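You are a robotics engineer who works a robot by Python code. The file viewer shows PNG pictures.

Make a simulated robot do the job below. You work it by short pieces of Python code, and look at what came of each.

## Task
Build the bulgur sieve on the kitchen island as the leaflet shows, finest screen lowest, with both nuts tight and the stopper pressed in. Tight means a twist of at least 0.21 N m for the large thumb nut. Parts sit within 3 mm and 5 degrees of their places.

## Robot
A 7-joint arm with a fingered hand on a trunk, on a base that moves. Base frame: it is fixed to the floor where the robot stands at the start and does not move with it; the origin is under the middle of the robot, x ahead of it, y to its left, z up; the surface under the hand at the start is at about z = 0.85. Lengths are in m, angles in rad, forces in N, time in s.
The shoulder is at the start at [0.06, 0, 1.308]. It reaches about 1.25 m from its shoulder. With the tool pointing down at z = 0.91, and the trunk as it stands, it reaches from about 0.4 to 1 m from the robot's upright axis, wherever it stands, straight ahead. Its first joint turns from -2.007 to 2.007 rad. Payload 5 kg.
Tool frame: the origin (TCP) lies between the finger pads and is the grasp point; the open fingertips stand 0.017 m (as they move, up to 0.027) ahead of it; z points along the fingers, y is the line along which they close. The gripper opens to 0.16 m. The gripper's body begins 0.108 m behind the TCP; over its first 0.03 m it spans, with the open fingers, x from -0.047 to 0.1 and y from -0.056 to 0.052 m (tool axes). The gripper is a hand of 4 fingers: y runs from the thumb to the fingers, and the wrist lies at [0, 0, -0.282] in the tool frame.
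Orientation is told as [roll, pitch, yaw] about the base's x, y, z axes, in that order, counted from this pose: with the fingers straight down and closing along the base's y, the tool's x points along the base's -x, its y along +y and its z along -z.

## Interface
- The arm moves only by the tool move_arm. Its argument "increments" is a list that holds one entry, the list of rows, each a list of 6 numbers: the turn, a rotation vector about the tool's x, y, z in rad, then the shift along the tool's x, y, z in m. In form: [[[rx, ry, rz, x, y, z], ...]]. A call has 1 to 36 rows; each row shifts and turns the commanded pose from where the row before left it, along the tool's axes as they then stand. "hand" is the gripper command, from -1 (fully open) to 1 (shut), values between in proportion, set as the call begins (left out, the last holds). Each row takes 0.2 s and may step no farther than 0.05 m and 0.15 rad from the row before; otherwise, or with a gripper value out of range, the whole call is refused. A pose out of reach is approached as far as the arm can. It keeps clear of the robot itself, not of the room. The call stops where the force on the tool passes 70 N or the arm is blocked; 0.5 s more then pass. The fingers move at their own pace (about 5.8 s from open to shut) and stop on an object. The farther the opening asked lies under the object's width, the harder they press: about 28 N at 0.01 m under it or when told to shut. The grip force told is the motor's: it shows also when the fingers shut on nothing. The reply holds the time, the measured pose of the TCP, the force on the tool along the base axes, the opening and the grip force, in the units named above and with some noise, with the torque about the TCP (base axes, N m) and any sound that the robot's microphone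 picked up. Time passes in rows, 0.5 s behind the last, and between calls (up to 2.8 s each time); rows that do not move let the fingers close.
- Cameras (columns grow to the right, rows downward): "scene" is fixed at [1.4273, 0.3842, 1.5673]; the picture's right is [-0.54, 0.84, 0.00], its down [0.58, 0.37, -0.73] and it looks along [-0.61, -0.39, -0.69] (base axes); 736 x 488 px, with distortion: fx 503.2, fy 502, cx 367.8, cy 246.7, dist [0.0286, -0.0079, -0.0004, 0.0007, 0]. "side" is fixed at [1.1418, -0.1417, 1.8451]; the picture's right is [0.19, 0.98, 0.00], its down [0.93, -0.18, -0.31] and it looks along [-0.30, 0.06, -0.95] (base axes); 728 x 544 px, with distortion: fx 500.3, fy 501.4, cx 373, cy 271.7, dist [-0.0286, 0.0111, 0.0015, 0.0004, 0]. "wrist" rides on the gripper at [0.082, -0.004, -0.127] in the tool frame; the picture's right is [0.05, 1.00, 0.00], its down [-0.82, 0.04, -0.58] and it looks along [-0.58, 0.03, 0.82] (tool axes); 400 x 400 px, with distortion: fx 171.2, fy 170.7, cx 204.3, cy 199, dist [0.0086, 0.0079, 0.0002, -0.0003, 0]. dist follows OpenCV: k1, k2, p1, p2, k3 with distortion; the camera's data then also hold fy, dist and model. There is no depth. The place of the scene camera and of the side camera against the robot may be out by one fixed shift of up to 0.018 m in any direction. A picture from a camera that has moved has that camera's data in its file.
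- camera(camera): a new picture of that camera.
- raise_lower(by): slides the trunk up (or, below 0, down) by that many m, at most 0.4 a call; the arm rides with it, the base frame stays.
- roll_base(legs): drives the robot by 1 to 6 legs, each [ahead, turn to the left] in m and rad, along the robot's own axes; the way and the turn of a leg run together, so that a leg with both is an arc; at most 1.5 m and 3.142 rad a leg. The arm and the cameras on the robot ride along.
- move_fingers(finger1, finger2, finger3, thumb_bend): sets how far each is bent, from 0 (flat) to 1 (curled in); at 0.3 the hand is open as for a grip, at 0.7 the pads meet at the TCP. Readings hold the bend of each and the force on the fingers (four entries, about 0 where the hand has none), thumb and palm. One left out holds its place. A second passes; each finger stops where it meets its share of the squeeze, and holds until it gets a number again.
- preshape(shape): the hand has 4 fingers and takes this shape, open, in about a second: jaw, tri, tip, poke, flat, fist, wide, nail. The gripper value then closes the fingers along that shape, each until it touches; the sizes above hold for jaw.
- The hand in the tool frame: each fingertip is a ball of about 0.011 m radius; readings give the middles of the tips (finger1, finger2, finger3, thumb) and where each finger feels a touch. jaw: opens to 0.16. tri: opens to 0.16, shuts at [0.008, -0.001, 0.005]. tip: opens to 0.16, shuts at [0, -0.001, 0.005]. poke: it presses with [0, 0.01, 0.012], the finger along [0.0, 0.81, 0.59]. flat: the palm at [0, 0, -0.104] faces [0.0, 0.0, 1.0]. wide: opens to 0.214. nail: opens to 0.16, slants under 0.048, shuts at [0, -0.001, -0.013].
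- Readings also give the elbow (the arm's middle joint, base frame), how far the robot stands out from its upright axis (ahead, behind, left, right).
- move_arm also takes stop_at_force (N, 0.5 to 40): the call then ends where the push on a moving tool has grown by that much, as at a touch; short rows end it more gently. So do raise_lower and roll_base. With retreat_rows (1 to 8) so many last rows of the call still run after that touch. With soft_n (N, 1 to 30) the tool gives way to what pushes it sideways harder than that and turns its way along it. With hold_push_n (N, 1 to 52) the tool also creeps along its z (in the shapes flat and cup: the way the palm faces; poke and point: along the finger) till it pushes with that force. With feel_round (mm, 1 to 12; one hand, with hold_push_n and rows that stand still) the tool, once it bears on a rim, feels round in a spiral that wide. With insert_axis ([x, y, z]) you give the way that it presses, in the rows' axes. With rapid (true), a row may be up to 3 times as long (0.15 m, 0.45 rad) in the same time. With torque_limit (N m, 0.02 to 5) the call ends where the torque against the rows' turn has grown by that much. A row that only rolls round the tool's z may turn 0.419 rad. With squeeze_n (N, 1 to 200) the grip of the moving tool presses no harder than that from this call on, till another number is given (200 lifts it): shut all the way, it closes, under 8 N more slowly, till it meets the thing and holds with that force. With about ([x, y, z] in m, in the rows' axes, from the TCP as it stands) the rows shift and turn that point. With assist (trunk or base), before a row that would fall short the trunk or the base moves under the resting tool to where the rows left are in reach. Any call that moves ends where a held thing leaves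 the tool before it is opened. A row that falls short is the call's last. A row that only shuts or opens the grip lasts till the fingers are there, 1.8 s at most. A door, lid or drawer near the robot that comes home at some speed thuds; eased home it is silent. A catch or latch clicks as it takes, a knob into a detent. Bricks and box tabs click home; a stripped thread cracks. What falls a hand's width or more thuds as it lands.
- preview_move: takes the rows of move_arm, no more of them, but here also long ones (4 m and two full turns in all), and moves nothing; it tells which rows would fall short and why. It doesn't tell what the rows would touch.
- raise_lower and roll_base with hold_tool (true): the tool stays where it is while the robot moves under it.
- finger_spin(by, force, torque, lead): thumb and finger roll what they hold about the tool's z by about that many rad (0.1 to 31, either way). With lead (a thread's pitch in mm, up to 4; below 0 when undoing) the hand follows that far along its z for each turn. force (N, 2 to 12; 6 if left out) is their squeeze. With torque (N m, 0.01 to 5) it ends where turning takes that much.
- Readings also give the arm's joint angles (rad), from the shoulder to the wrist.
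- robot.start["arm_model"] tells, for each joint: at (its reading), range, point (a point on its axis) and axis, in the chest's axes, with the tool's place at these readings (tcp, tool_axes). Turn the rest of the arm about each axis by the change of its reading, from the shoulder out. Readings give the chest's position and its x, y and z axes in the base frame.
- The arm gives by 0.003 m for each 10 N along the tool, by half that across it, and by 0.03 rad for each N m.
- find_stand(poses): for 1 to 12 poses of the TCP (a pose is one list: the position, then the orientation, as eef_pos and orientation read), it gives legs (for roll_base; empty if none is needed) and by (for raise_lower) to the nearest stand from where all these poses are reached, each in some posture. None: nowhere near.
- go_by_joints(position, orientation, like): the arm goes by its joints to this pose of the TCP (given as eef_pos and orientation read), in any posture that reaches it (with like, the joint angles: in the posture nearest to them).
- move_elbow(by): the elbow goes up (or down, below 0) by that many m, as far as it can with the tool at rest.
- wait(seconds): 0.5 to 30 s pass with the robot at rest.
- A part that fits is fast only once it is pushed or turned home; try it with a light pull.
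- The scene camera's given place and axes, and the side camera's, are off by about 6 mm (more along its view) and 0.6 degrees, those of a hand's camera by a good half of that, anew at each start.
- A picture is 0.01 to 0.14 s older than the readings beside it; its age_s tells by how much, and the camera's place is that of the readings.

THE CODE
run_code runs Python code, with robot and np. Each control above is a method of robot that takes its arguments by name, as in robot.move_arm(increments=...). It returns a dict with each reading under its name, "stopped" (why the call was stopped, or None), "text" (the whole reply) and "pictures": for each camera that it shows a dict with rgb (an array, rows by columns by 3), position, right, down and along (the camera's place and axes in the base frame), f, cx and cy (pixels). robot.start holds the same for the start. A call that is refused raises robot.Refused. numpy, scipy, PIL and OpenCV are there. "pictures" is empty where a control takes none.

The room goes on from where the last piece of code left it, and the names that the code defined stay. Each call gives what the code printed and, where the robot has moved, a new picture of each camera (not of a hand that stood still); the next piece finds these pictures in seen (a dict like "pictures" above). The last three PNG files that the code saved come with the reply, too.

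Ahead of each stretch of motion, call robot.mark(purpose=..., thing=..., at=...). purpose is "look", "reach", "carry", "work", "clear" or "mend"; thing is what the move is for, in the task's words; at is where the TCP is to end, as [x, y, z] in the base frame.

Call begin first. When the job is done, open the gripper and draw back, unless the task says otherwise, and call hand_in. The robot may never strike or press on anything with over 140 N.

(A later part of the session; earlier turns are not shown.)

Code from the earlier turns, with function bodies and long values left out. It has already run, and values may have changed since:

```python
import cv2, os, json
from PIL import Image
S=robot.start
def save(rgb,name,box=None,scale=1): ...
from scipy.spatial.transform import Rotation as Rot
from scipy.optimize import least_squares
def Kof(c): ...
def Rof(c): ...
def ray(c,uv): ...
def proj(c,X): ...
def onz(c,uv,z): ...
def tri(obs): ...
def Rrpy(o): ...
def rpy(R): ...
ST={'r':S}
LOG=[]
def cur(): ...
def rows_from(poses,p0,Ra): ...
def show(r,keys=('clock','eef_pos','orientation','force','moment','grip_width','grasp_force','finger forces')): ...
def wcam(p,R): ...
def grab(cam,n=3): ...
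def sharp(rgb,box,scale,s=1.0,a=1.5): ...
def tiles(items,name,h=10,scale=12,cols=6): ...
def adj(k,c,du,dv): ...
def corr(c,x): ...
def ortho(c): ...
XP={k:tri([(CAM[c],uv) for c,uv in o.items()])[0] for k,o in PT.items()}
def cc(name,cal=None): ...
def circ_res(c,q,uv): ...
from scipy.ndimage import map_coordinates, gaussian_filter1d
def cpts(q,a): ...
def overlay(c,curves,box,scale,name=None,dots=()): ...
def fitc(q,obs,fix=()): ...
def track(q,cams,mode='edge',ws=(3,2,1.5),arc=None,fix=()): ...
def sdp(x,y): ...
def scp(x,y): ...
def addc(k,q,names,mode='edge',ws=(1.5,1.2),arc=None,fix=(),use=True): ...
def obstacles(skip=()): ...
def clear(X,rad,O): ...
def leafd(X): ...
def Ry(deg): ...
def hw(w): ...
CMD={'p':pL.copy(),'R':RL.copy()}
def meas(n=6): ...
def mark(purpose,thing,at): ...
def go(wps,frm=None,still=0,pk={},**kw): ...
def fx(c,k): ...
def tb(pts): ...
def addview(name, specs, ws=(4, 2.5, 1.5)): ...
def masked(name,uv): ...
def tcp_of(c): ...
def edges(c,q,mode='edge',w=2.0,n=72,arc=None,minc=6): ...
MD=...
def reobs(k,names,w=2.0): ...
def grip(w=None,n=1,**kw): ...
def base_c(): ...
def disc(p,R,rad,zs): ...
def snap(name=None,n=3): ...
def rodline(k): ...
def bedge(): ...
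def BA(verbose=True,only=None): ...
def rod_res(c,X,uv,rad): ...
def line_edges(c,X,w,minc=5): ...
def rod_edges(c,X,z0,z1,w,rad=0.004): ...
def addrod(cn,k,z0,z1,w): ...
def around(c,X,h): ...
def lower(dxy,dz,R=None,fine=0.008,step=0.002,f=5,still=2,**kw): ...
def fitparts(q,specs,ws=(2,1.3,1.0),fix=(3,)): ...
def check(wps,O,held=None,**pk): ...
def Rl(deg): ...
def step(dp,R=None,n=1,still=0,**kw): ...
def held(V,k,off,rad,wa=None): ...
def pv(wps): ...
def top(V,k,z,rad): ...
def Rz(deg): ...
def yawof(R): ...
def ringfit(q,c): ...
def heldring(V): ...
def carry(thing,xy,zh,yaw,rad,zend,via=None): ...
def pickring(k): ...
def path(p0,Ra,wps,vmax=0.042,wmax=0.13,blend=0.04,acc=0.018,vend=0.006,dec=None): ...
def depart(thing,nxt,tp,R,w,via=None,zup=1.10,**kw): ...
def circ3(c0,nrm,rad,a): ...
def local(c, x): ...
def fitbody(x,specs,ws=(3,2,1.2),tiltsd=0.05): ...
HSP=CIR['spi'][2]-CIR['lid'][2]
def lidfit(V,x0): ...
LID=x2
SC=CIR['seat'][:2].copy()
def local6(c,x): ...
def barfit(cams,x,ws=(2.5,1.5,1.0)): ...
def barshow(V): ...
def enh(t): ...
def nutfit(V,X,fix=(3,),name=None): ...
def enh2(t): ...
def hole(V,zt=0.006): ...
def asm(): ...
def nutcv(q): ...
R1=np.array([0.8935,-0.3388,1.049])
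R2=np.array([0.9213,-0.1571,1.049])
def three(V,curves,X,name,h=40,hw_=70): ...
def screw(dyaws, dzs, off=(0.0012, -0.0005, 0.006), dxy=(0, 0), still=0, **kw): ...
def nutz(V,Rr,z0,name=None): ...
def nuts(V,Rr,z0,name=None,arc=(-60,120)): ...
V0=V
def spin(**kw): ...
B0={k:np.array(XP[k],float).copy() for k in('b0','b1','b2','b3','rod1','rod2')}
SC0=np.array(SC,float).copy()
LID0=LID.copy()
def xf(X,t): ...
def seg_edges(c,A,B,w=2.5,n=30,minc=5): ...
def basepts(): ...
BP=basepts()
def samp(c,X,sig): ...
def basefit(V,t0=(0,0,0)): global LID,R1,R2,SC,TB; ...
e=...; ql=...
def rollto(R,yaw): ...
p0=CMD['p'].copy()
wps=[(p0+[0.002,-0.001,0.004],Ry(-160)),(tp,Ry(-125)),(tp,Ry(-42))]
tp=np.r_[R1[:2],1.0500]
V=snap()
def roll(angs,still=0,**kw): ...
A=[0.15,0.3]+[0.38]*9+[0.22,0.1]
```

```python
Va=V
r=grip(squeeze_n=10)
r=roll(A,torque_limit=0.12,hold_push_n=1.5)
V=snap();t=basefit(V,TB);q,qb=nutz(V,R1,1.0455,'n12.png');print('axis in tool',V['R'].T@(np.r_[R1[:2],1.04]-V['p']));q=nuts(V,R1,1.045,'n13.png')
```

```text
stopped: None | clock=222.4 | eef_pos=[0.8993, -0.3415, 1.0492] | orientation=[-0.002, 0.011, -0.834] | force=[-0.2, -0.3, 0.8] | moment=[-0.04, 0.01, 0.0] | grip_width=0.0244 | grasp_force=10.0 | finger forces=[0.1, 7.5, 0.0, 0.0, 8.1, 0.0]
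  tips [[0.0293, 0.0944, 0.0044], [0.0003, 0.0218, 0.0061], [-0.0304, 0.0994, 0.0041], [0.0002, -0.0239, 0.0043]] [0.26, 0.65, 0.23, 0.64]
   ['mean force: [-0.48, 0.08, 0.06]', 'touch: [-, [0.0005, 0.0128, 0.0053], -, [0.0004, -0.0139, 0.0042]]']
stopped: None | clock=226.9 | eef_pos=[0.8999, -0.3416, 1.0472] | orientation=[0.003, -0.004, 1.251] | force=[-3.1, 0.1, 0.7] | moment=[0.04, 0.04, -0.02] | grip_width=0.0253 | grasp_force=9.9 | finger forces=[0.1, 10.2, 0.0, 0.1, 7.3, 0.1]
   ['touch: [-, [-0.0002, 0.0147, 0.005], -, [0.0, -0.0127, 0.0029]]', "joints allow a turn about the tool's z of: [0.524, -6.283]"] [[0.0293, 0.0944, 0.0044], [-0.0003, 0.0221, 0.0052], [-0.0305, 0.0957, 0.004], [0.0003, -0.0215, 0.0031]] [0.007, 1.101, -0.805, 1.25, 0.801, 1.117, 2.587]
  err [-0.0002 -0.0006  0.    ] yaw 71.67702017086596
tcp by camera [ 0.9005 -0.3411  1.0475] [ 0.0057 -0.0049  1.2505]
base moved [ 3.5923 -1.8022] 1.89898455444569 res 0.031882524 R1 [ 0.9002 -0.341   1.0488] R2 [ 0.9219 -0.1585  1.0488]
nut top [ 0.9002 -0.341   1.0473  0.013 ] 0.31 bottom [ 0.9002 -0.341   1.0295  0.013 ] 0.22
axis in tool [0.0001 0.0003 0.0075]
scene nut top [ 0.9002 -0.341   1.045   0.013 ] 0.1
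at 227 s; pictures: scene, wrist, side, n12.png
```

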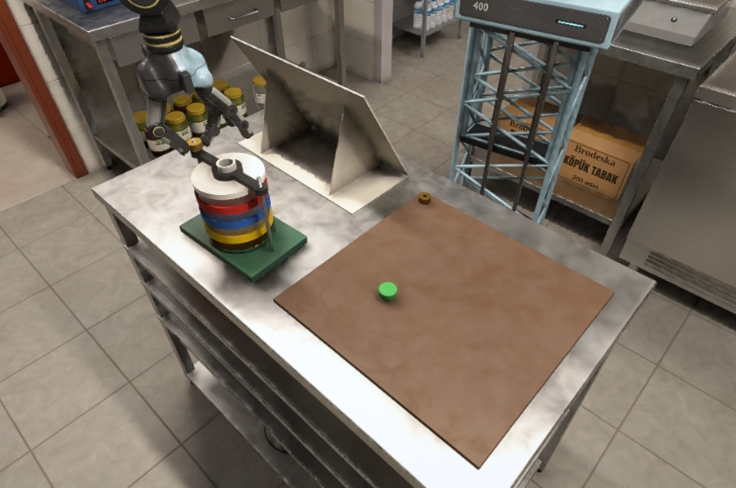

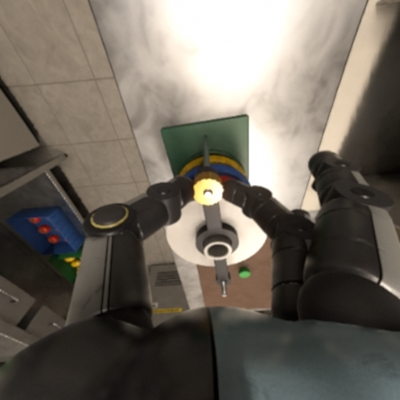

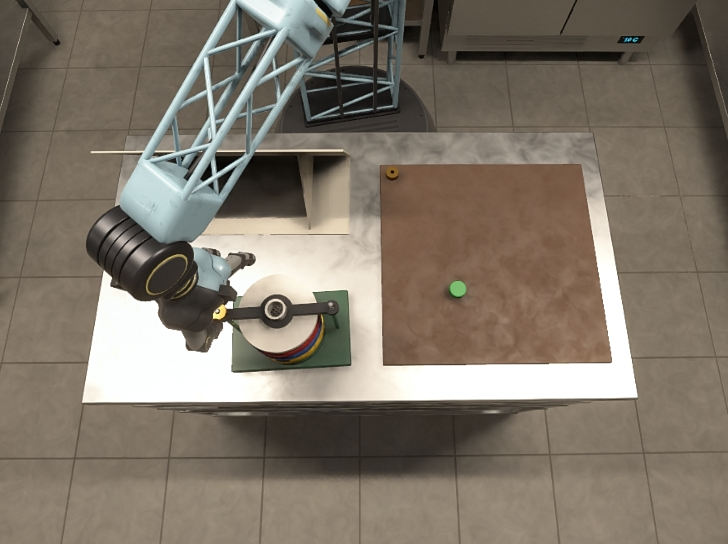

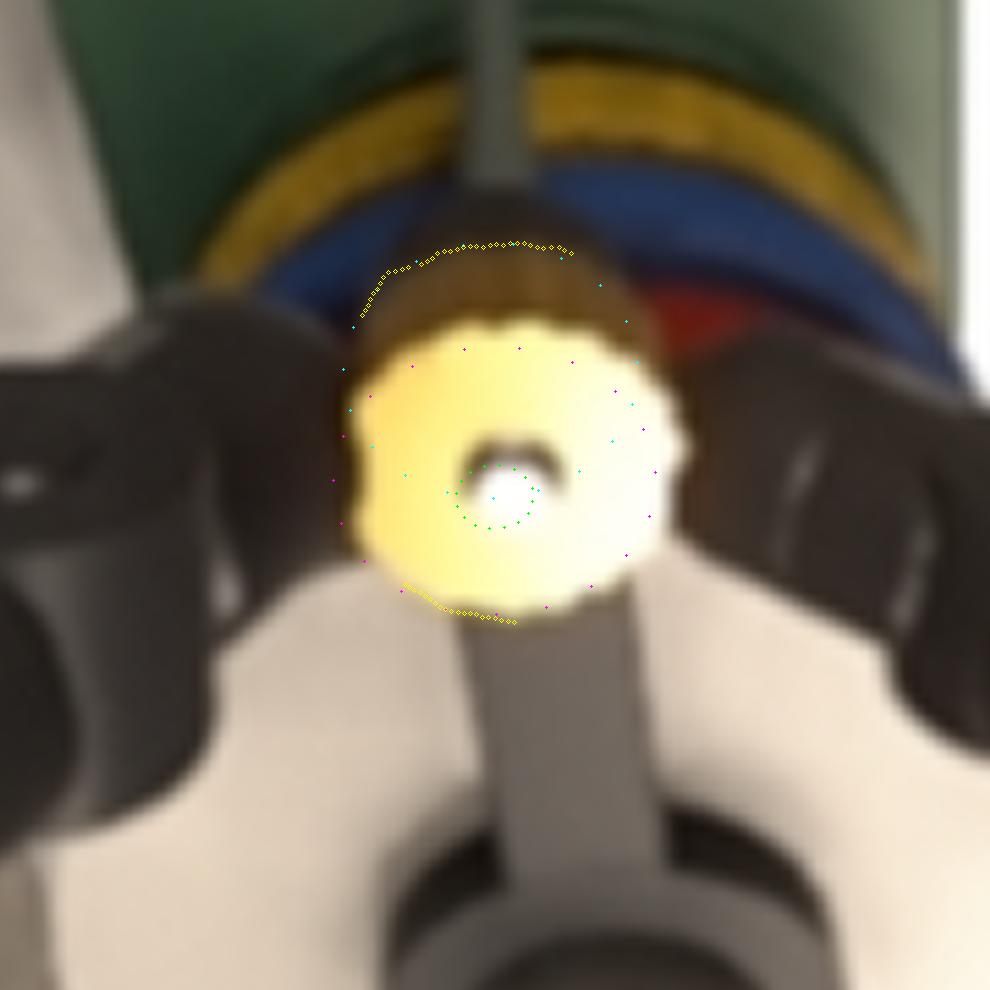

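View /workdir/runs/start0/n13.png

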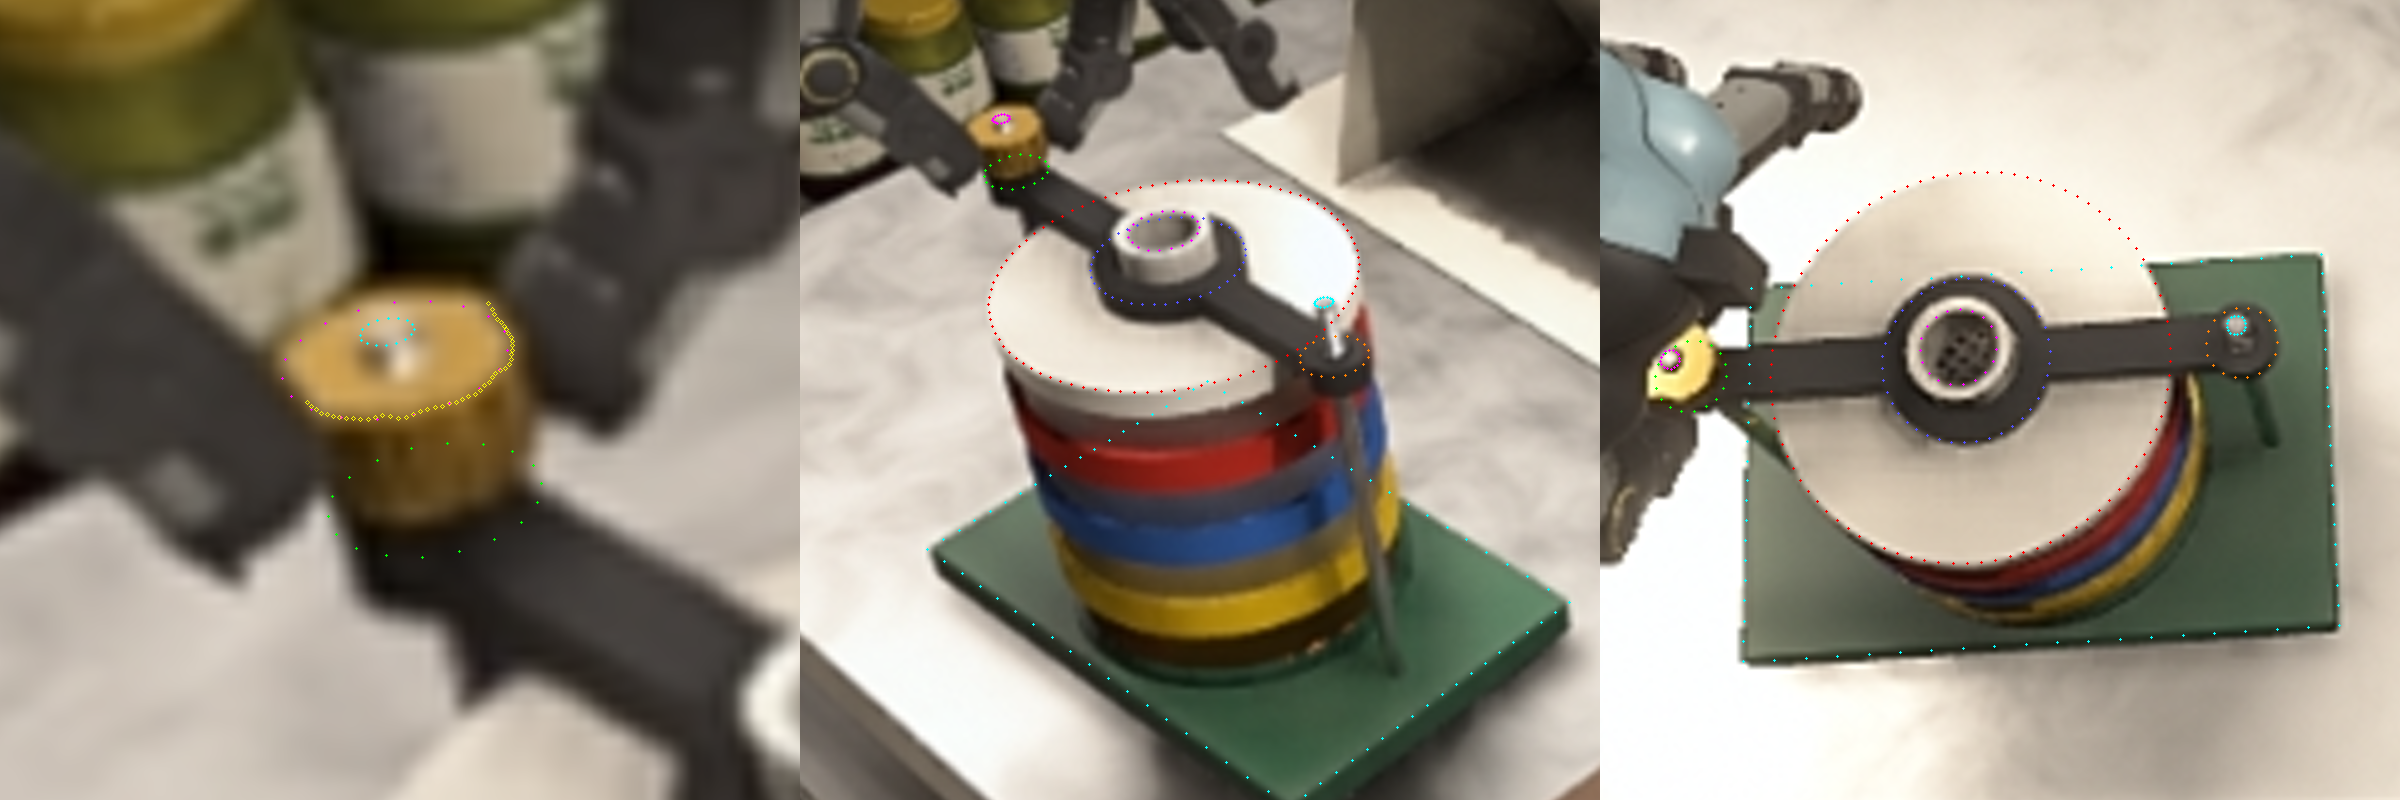

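```python
def back(deg,lift=0.0015,w=0.033,dxy=(0,0)):
    tot=np.radians(deg);n=max(int(np.ceil((tot-0.42)/0.41)),0)
    ang=np.array([0.24]+[0.41]*n+[0.18]);ang*=tot/ang.sum()
    d=CMD['R'].T@np.r_[dxy,lift]
    rows=[[0.]*6,[0,0,0]+[float(x) for x in d]]+[[0,0,-float(a),0,0,0] for a in ang]
    if not np.any(d): rows.pop(1)
    r=robot.move_arm(increments=[rows],hand=hw(w));ST['r']=r;LOG.append(r);show(r)
    print('  ',[l for l in r['text'].split('\n') if l.split(':')[0] not in S])
    CMD['p']=CMD['p']+np.r_[dxy,lift];CMD['R']=CMD['R']@Rot.from_rotvec([0,0,-tot]).as_matrix();assert not r['stopped'];return r
r=back(240,lift=0.0012)
V=snap();ax=V['R'].T@(np.r_[R1[:2],1.04]-V['p']);print('axis in tool',ax);q,qb=nutz(V,R1,1.045)
if np.hypot(ax[0],ax[1])<0.002:
    r=grip(squeeze_n=10)
    r=roll(A,torque_limit=0.12,hold_push_n=1.2)
    V=snap();t=basefit(V,TB);q,qb=nutz(V,R1,1.0455,'n12.png');print('axis in tool',V['R'].T@(np.r_[R1[:2],1.04]-V['p']));q=nuts(V,R1,1.0445,'n13.png')
```

```text
stopped: None | clock=231.1 | eef_pos=[0.8961, -0.3471, 1.0457] | orientation=[-0.001, 0.003, -0.823] | force=[-5.0, -9.0, -0.5] | moment=[-0.03, 0.06, 0.14] | grip_width=0.0341 | grasp_force=0.1 | finger forces=[0.1, 0.0, 0.0, 0.0, 9.8, 0.0]
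   ['touch: [-, -, -, [0.0065, -0.0227, 0.0046]]', "joints allow a turn about the tool's z of: [4.712, -2.269]"]
tcp by camera [ 0.8973 -0.346   1.0466] [-0.0008  0.0023 -0.8256]
axis in tool [0.0017 0.0055 0.0066]
Traceback (most recent call last):
  File "code76", line 4, in nutz
    q,e,o=fitparts(np.r_[Rr[:2],z0,.013],[(c,(.8,.2,-1.),(125,235))],fix=(0,1,3),ws=(3,2,1))
          ~~~~~~~~^^^^^^^^^^^^^^^^^^^^^^^^^^^^^^^^^^^^^^^^^^^^^^^^^^^^^^^^^^^^^^^^^^^^^^^^^^
  File "code21", line 7, in fitparts
    obs=[(c,edges(c,q,m,w,96,a)) for c,m,a in specs];q,e=fitc(q,obs,fix)
                                                         ~~~~^^^^^^^^^^^
  File "code8", line 44, in fitc
    s=least_squares(f,q[fr],x_scale=0.001,loss='soft_l1',f_scale=0.3);q[fr]=s.x
  File "code8", line 43, in f
    return np.concatenate([circ_res(c,qq,uv) for c,uv in obs if len(uv)])
           ~~~~~~~~~~~~~~^^^^^^^^^^^^^^^^^^^^^^^^^^^^^^^^^^^^^^^^^^^^^^^^
ValueError: need at least one array to concatenate
at 231 s; pictures: scene, wrist, side
```

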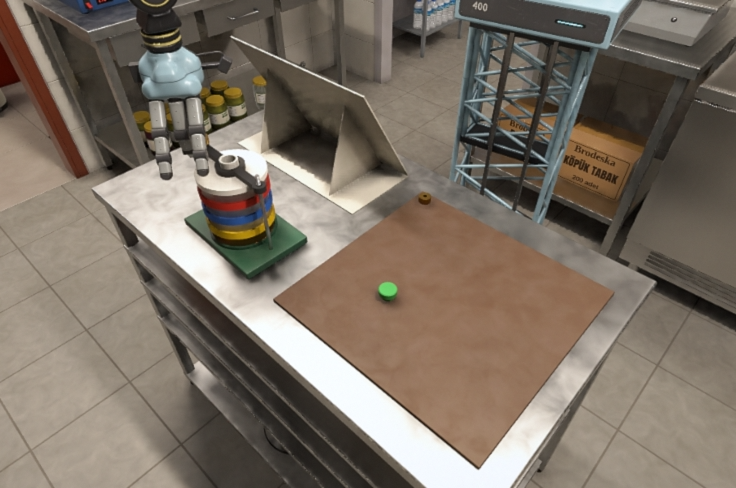

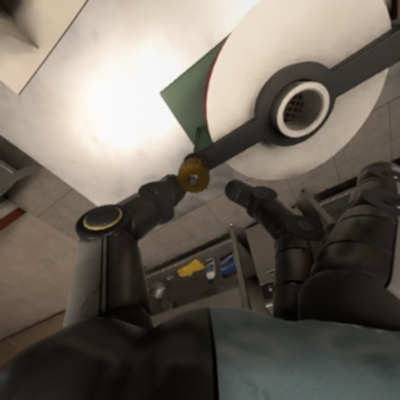

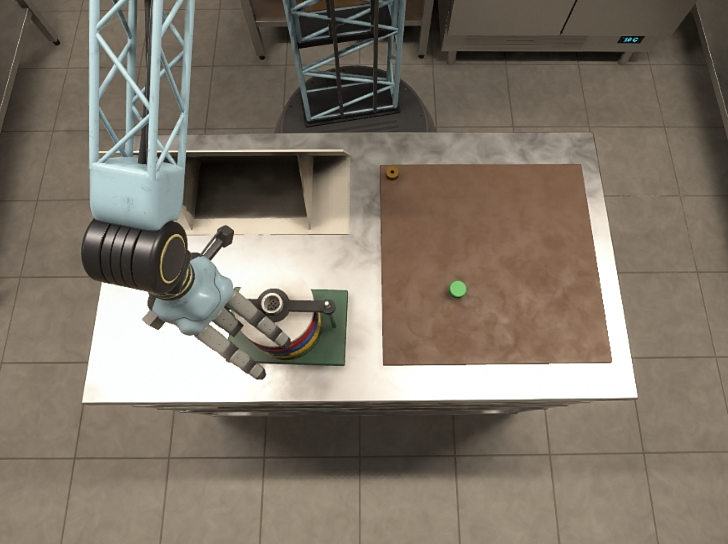

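View /workdir/runs/start0/n13.png

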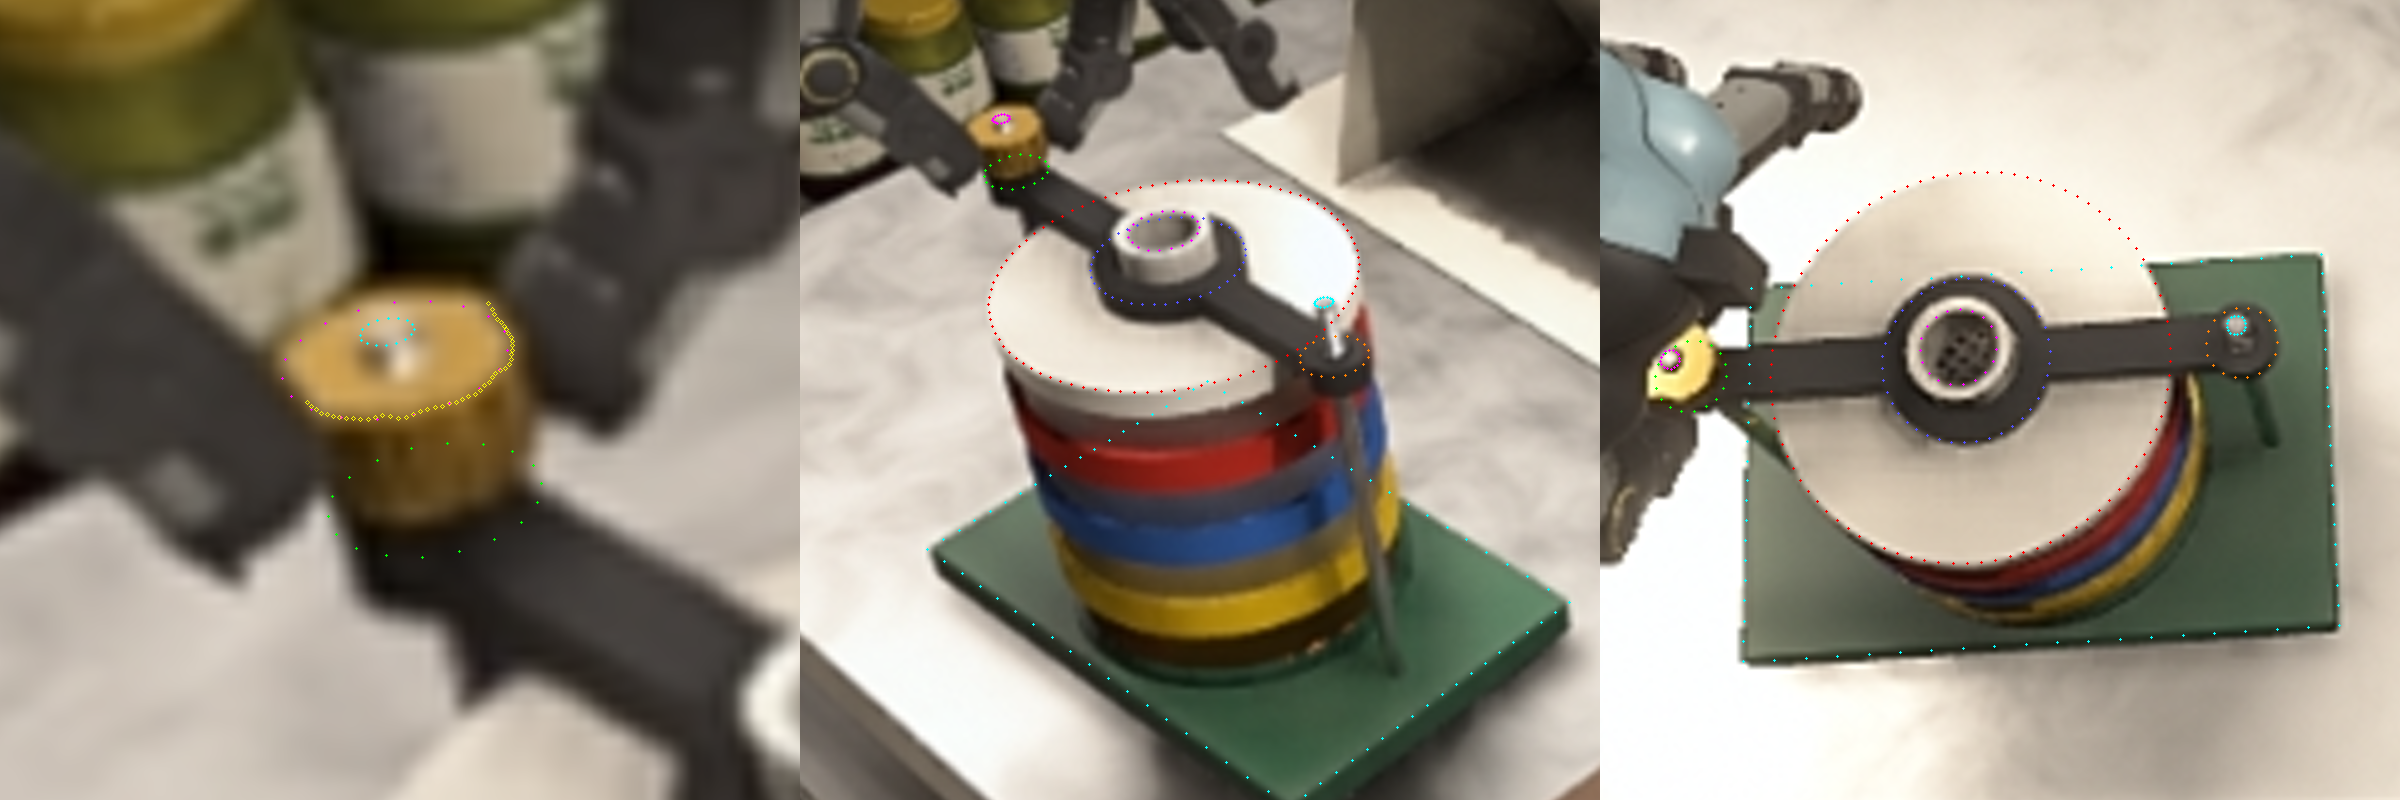

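```python
print(r['text'])
V=snap()
t=basefit(V,(-0.006,-0.009,-0.02))
ql,e,o=fitparts(np.r_[LID[:2],LID[2]+HSP,.0127],[(V['s'],MD['spi'],None),(V['d'],MD['spi'],None),(V['w'],MD['spi'],None)],ws=(4,2,1));print('spout',ql,e,ql[:2]-SC)
def full(V,name):
    c=V['s'];X=np.r_[SC[:2],0.96]
    Image.fromarray(np.hstack([overlay(V['w'],asm(),(0,0,400,400),2),overlay(c,asm(),around(c,X,80),5),overlay(V['d'],asm(),around(V['d'],X,80),5)])).save(name)
full(V,'n14.png')
```

```text
clock: 231.1
eef_pos: [0.8961, -0.3471, 1.0457]
orientation: [-0.001, 0.003, -0.823]
force: [-5.0, -9.0, -0.5]
moment: [-0.03, 0.06, 0.14]
grip_width: 0.0341
grasp_force: 0.1
shape: tip
bend: [0.02, 0.62, 0.02, 0.62]
finger forces: [0.1, 0.0, 0.0, 0.0, 9.8, 0.0]
fingertips: [[0.0296, 0.1245, -0.0146], [-0.0004, 0.0281, 0.0064], [-0.0299, 0.124, -0.0156], [-0.0002, -0.0312, 0.0054]]
touch: [-, -, -, [0.0065, -0.0227, 0.0046]]
joint angles: [0.469, 0.948, 0.072, 1.25, -0.073, 0.951, -1.133]
elbow: [0.5307, -0.1918, 1.5608]
joints allow a turn about the tool's z of: [4.712, -2.269]
trunk travel left (down, up): [-0.662, 0.328]
robot x, y, heading: [0.0854, 0.0011, -0.001]
stands out: [0.943, 0.31, 0.35, 0.413]
chest position: [0.0853, -0.002, 1.3065]
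chest axes: [[1.0, -0.0014, 0.0001], [0.0014, 1.0, 0.0008], [-0.0001, -0.0008, 1.0]]
tcp by camera [ 0.8973 -0.346   1.0466] [-0.0008  0.0023 -0.8256]
base moved [-7.9772 -6.1778] -3.488439056530896 res 0.025972605 R1 [ 0.8801 -0.344   1.0488] R2 [ 0.9188 -0.1643  1.0488]
spout [ 0.8987 -0.2527  1.0385  0.0127] 0.3 [-0.0007  0.0015]
at 231 s; pictures: none, as the robot has not moved
```

View /workdir/runs/start0/n14.png

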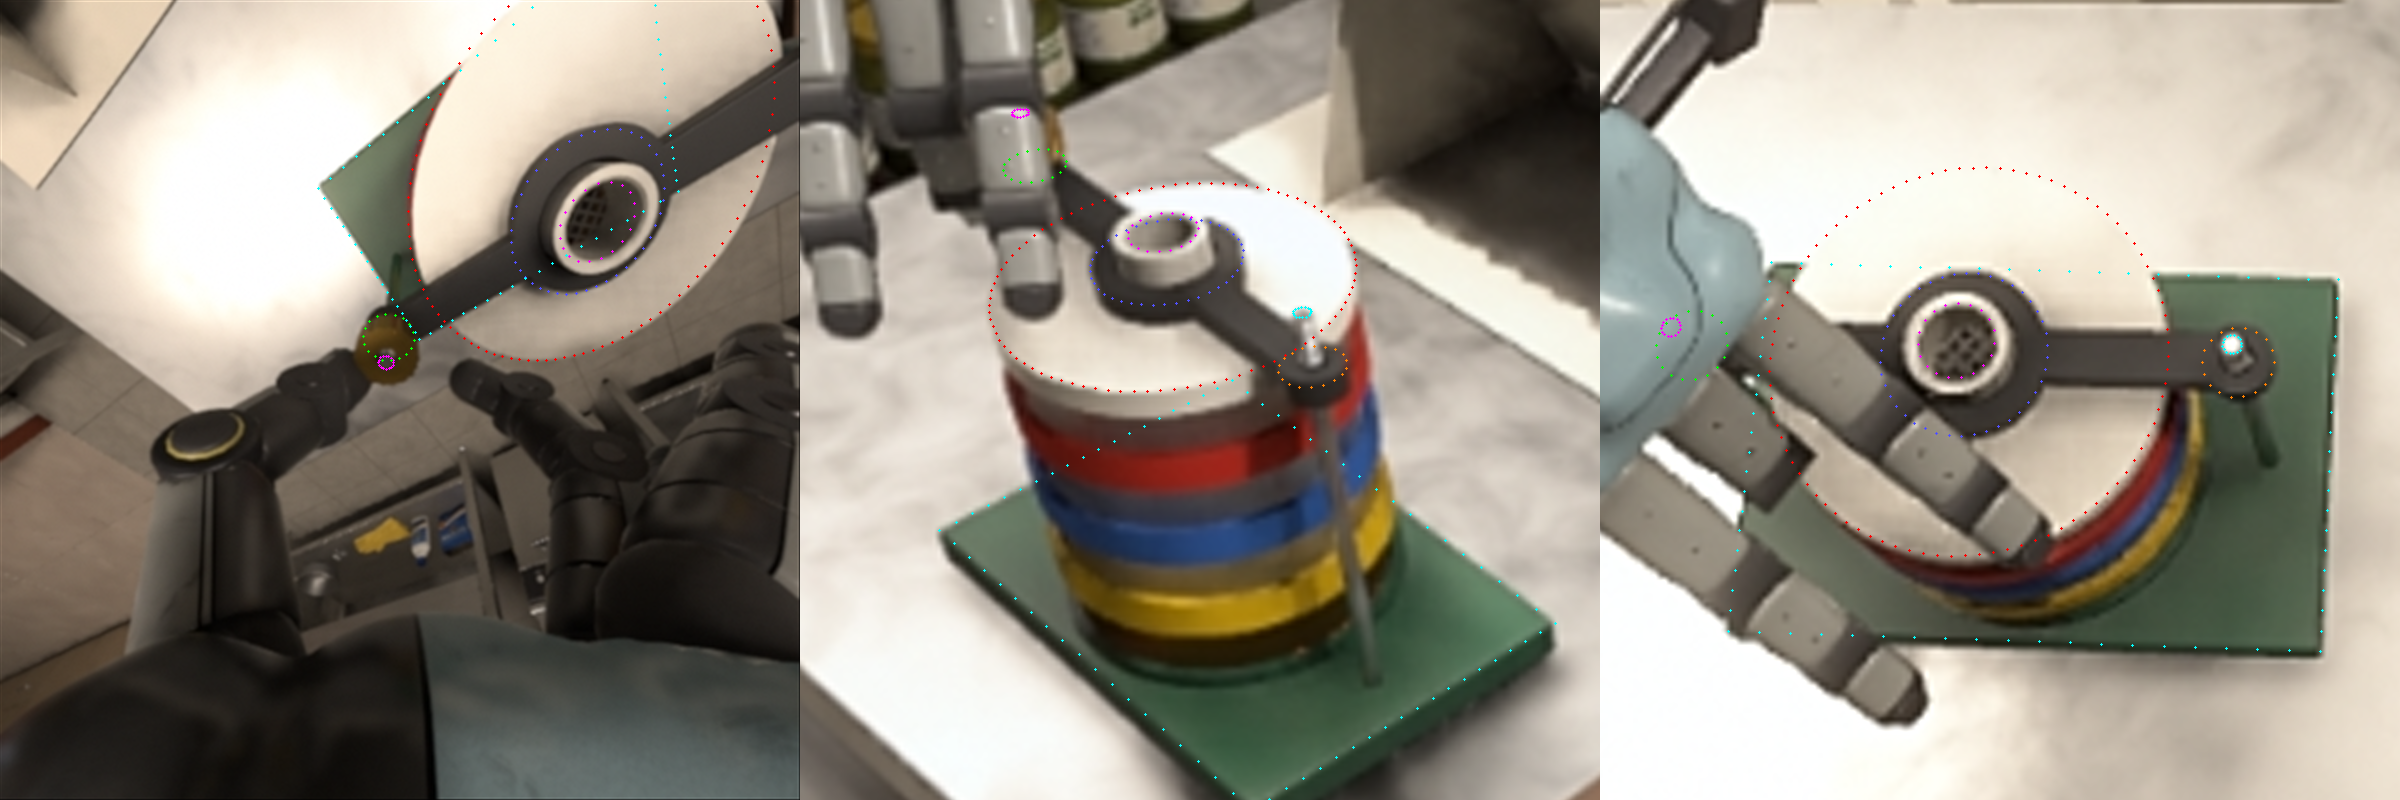

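```python
CMD['p'][2]=1.0462
mark('mend','thumb nut',np.r_[R1[:2],1.051])
tp=np.r_[R1[:2],1.0512]
r=step(tp-CMD['p'],R=Ry(-54),n=4,hand=hw(0.034))
V=snap();t=basefit(V,TB);ax=V['R'].T@(np.r_[R1[:2],1.04]-V['p']);print('axis in tool',ax)
full(V,'n14.png');q,qb=nutz(V,R1,1.045,'n15.png')
```

```text
stopped: None | clock=232.5 | eef_pos=[0.879, -0.3458, 1.0518] | orientation=[-0.003, -0.001, -0.932] | force=[-1.0, -1.8, 0.1] | moment=[0.06, 0.04, 0.0] | grip_width=0.033 | grasp_force=0.0 | finger forces=[0.0, 0.1, 0.0, 0.0, 2.2, 0.0]
   ['touch: [-, -, -, [0.0023, -0.0129, 0.005]]'] [[0.0296, 0.1245, -0.0146], [-0.0004, 0.0281, 0.0064], [-0.0299, 0.124, -0.0156], [-0.0003, -0.0244, 0.0015]]
tcp by camera [ 0.8792 -0.3458  1.0528] [ 0.0005 -0.0012 -0.9323]
base moved [-7.9997 -6.1172] -3.4951675617334033 res 0.026329994 R1 [ 0.88   -0.3439  1.0488] R2 [ 0.9188 -0.1642  1.0488]
axis in tool [0.0011 0.0018 0.0128]
nut top [ 0.88   -0.3439  1.047   0.013 ] 0.2 bottom [ 0.88   -0.3439  1.0313  0.013 ] 0.29
at 233 s; pictures: scene, wrist, side, n15.png
```

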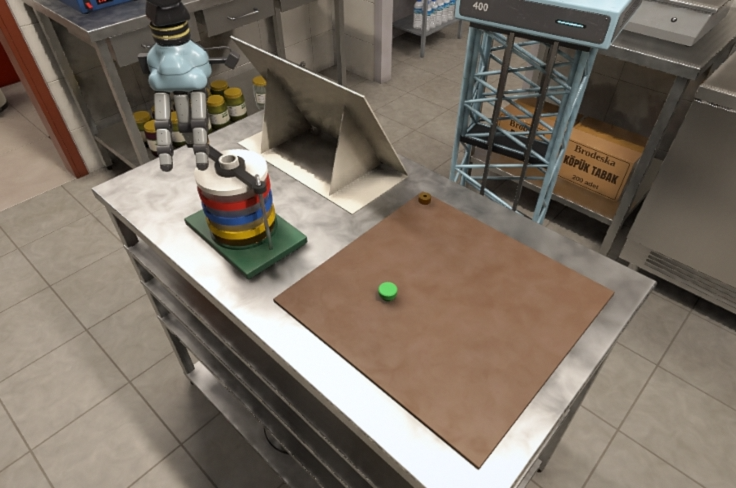

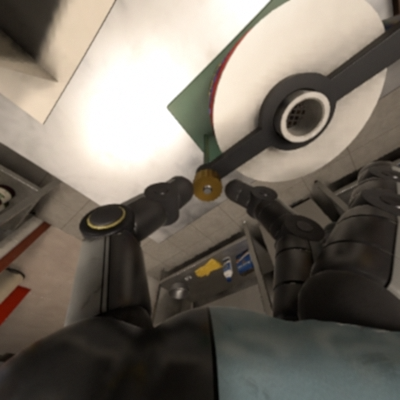

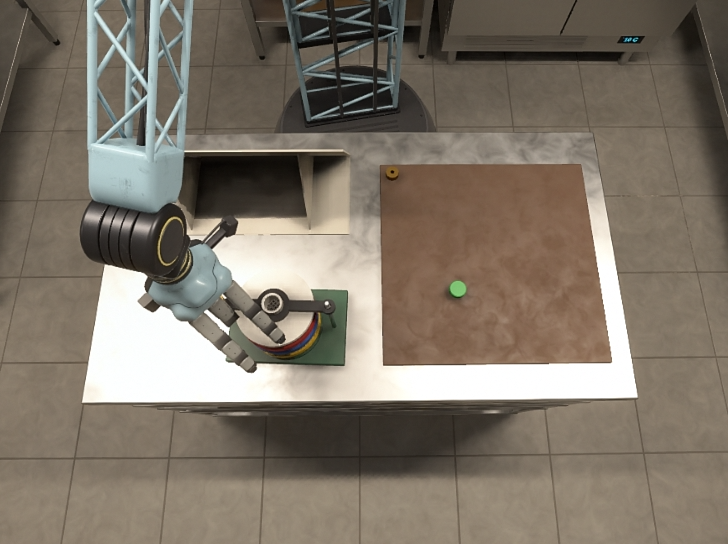

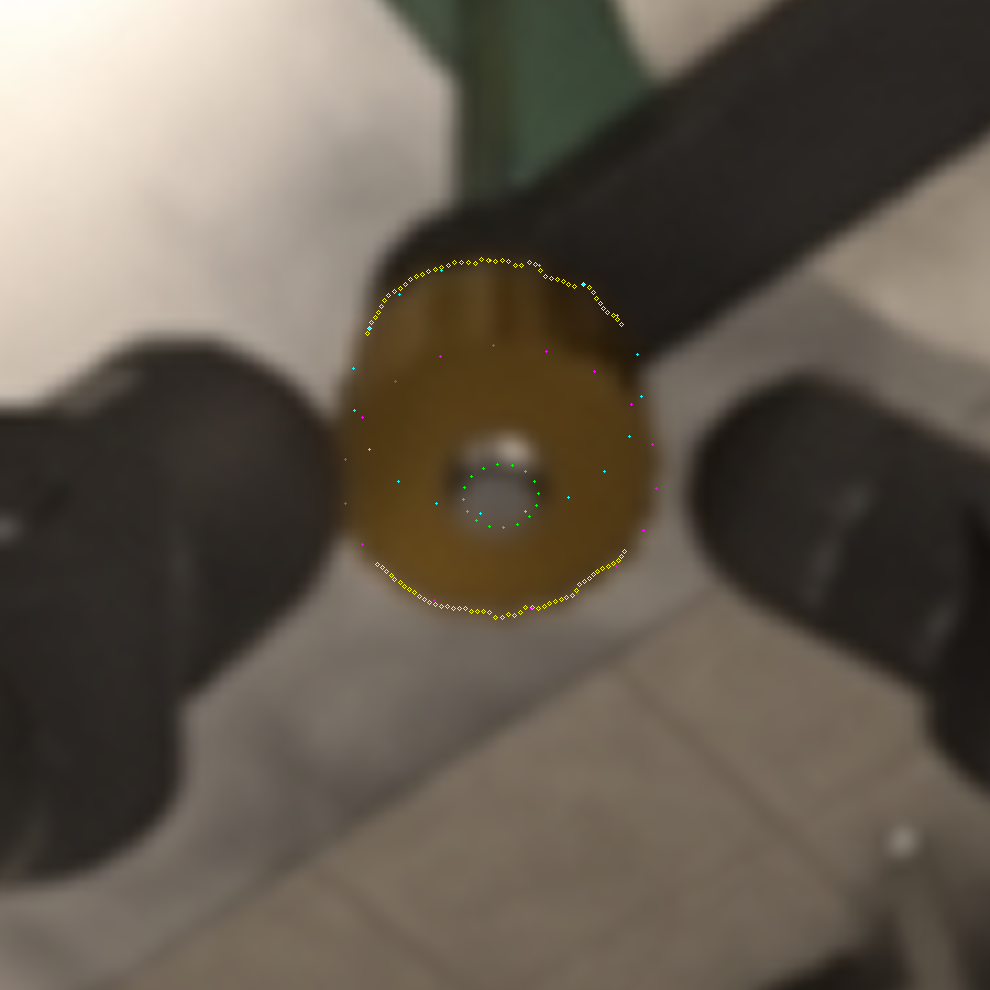

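```python
mark('work','thumb nut',np.r_[R1[:2],1.051])
r=step([0.0005,0.0010,-0.0008],n=1,hand=hw(0.030))
V=snap();ax=V['R'].T@(np.r_[R1[:2],1.04]-V['p']);print('axis in tool',ax)
if np.hypot(ax[0],ax[1])<0.002:
    r=grip(squeeze_n=9)
    r=roll(A,torque_limit=0.10)
    V=snap();t=basefit(V,TB);print('axis in tool',V['R'].T@(np.r_[R1[:2],1.04]-V['p']));q=nuts(V,R1,1.0445,'n13.png')
```

```text
stopped: None | clock=233.4 | eef_pos=[0.8792, -0.3446, 1.0519] | orientation=[-0.004, 0.001, -0.94] | force=[-0.8, 0.2, 0.7] | moment=[-0.02, 0.05, 0.02] | grip_width=0.0298 | grasp_force=0.0 | finger forces=[0.0, 0.0, 0.1, 0.0, 0.0, 0.0]
   [] [[0.0305, 0.1241, -0.0149], [-0.0001, 0.0259, 0.0073], [-0.0301, 0.1236, -0.0147], [0.0, -0.0287, 0.0034]]
tcp by camera [ 0.8804 -0.3438  1.0508] [-0.0011  0.0008 -0.9415]
axis in tool [ 0.0002 -0.0004  0.0108]
stopped: None | clock=234.8 | eef_pos=[0.879, -0.3448, 1.0514] | orientation=[-0.004, 0.001, -0.94] | force=[0.3, 1.3, -0.3] | moment=[0.0, -0.02, 0.04] | grip_width=0.0224 | grasp_force=9.1 | finger forces=[0.0, 8.5, 0.0, 0.0, 8.6, 0.1]
  tips [[0.0301, 0.1093, -0.0024], [-0.0006, 0.0207, 0.0061], [-0.0302, 0.1099, -0.0023], [0.0003, -0.0254, 0.0046]] [0.15, 0.65, 0.14, 0.64]
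   ['mean force: [0.03, -0.14, 0.1]', 'touch: [-, [-0.0011, 0.0132, 0.0071], -, [0.0013, -0.0151, 0.0042]]']
stopped: None | clock=238.1 | eef_pos=[0.8794, -0.3447, 1.0498] | orientation=[0.006, -0.001, 1.148] | force=[-1.0, -0.5, 0.1] | moment=[0.02, -0.04, 0.06] | grip_width=0.0219 | grasp_force=9.1 | finger forces=[0.0, 8.9, 0.0, 0.1, 7.8, 0.1]
   ['touch: [-, [-0.002, 0.014, 0.0056], -, [0.0016, -0.0132, 0.0042]]', "joints allow a turn about the tool's z of: [0.524, -6.283]"] [[0.0298, 0.0942, 0.0042], [-0.0002, 0.0221, 0.0066], [-0.0298, 0.0943, 0.004], [0.0, -0.0246, 0.0044]] [-0.012, 1.082, -0.836, 1.312, 0.824, 1.107, 2.641]
  err [-0.0012 -0.0017 -0.0006] yaw 65.77555488101851
tcp by camera [ 0.8814 -0.3437  1.0498] [ 0.0085 -0.006   1.1468]
base moved [-7.9651 -6.1334] -3.5238499134912855 res 0.03698635 R1 [ 0.88   -0.3439  1.0488] R2 [ 0.9189 -0.1643  1.0488]
axis in tool [0.0008 0.0011 0.0099]
scene nut top [ 0.88   -0.3439  1.0445  0.013 ] 0.19
at 238 s; pictures: scene, wrist, side
```

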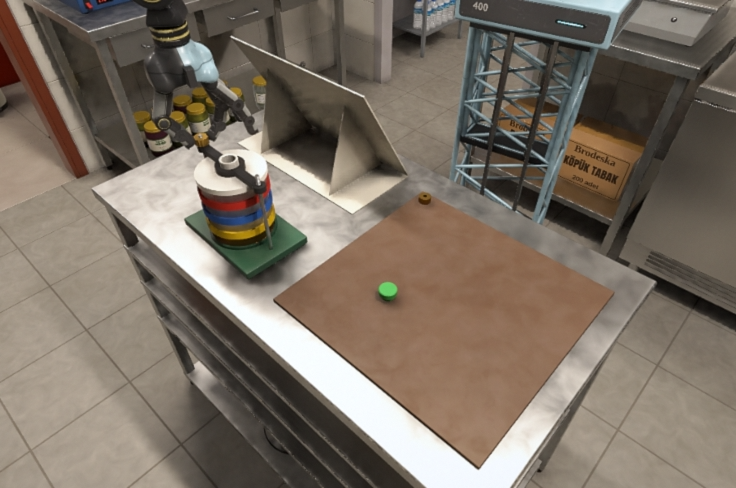

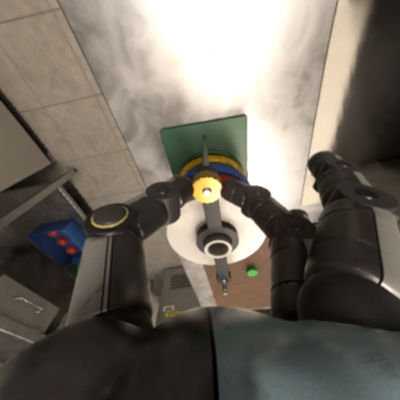

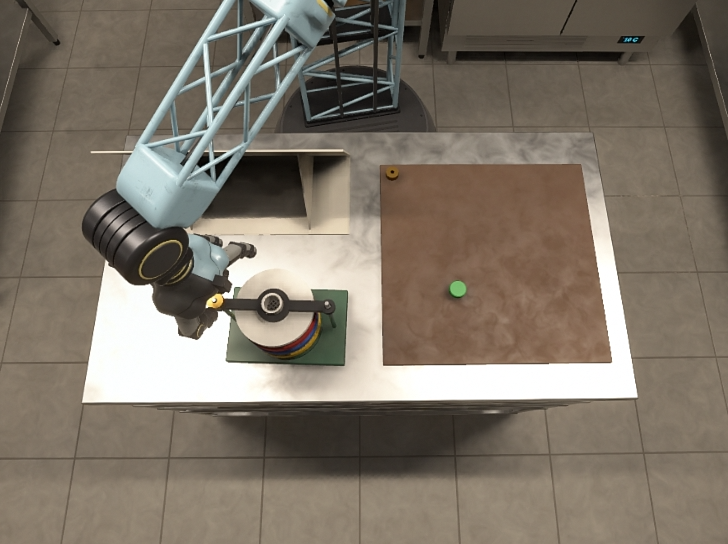

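View /workdir/runs/start0/n13.png

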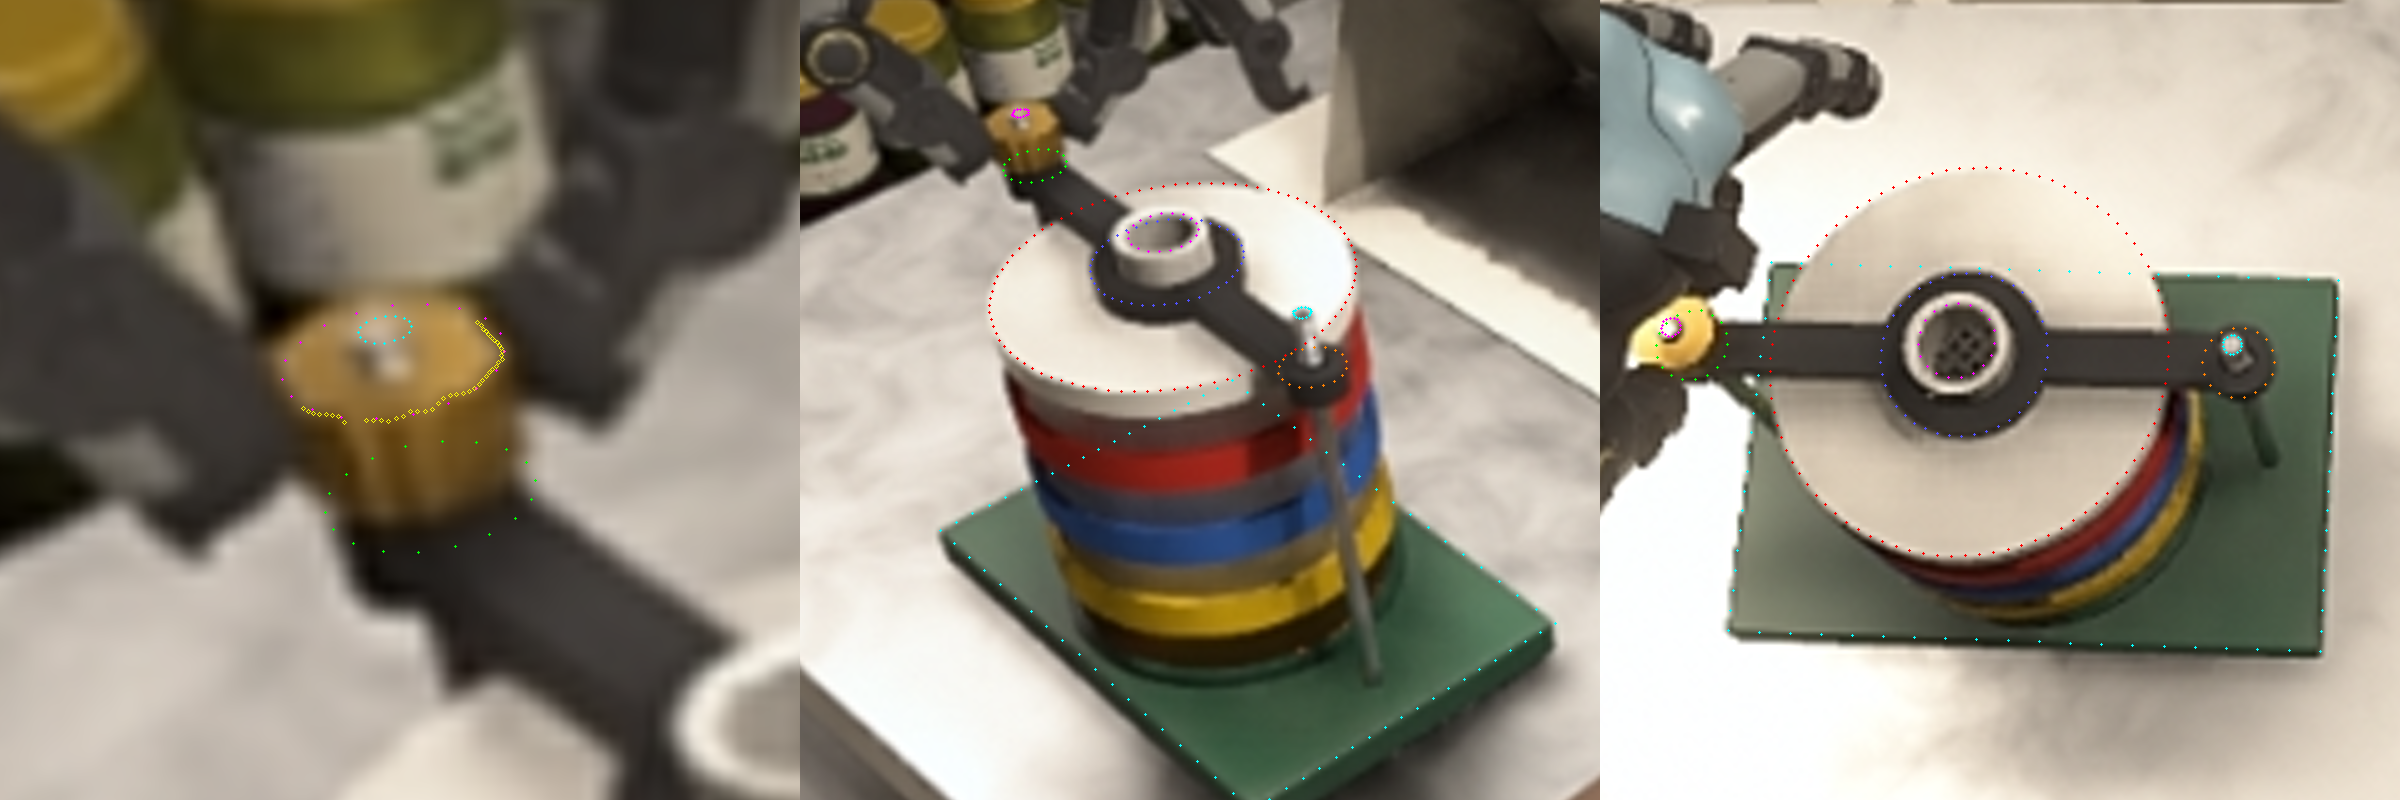

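```python
Vb=V
def rect(c,Rr,n=12):
    # side elevation rectified on the vertical plane through the rod facing the camera
    d=c['position'][:2]-Rr[:2];d/=np.linalg.norm(d);u=np.array([-d[1],d[0],0])
    a=np.arange(-.025,.025,1e-3/n);z=np.arange(1.062,1.005,-1e-3/n);aa,zz=np.meshgrid(a,z)
    X=np.r_[Rr[:2],0]+aa.reshape(-1,1)*u+zz.reshape(-1,1)*[0,0,1];p=proj(c,X).astype(np.float32)
    im=cv2.remap(np.ascontiguousarray(c['rgb']),p[:,0].reshape(aa.shape),p[:,1].reshape(aa.shape),cv2.INTER_CUBIC)
    im=np.clip(255*(im/255.)**0.7,0,255).astype(np.uint8)
    for zt in np.arange(1.01,1.061,.005):
        y=int((1.062-zt)*1000*n);im[y,::6]=(0,255,255)
    return im
Image.fromarray(np.hstack([rect(V0['s'],B0['rod1']),rect(Vb['s'],R1),rect(Vb['s'],R2)])).save('r1.png')
r=robot.wait(seconds=0.5);print(r['mean force'] if 'mean force' in r else r['text'],r['moment'])
```

```text
[-1.31, -0.99, 0.04] [-0.01, -0.01, 0.04]
at 239 s; pictures: scene, wrist, side, r1.png
```

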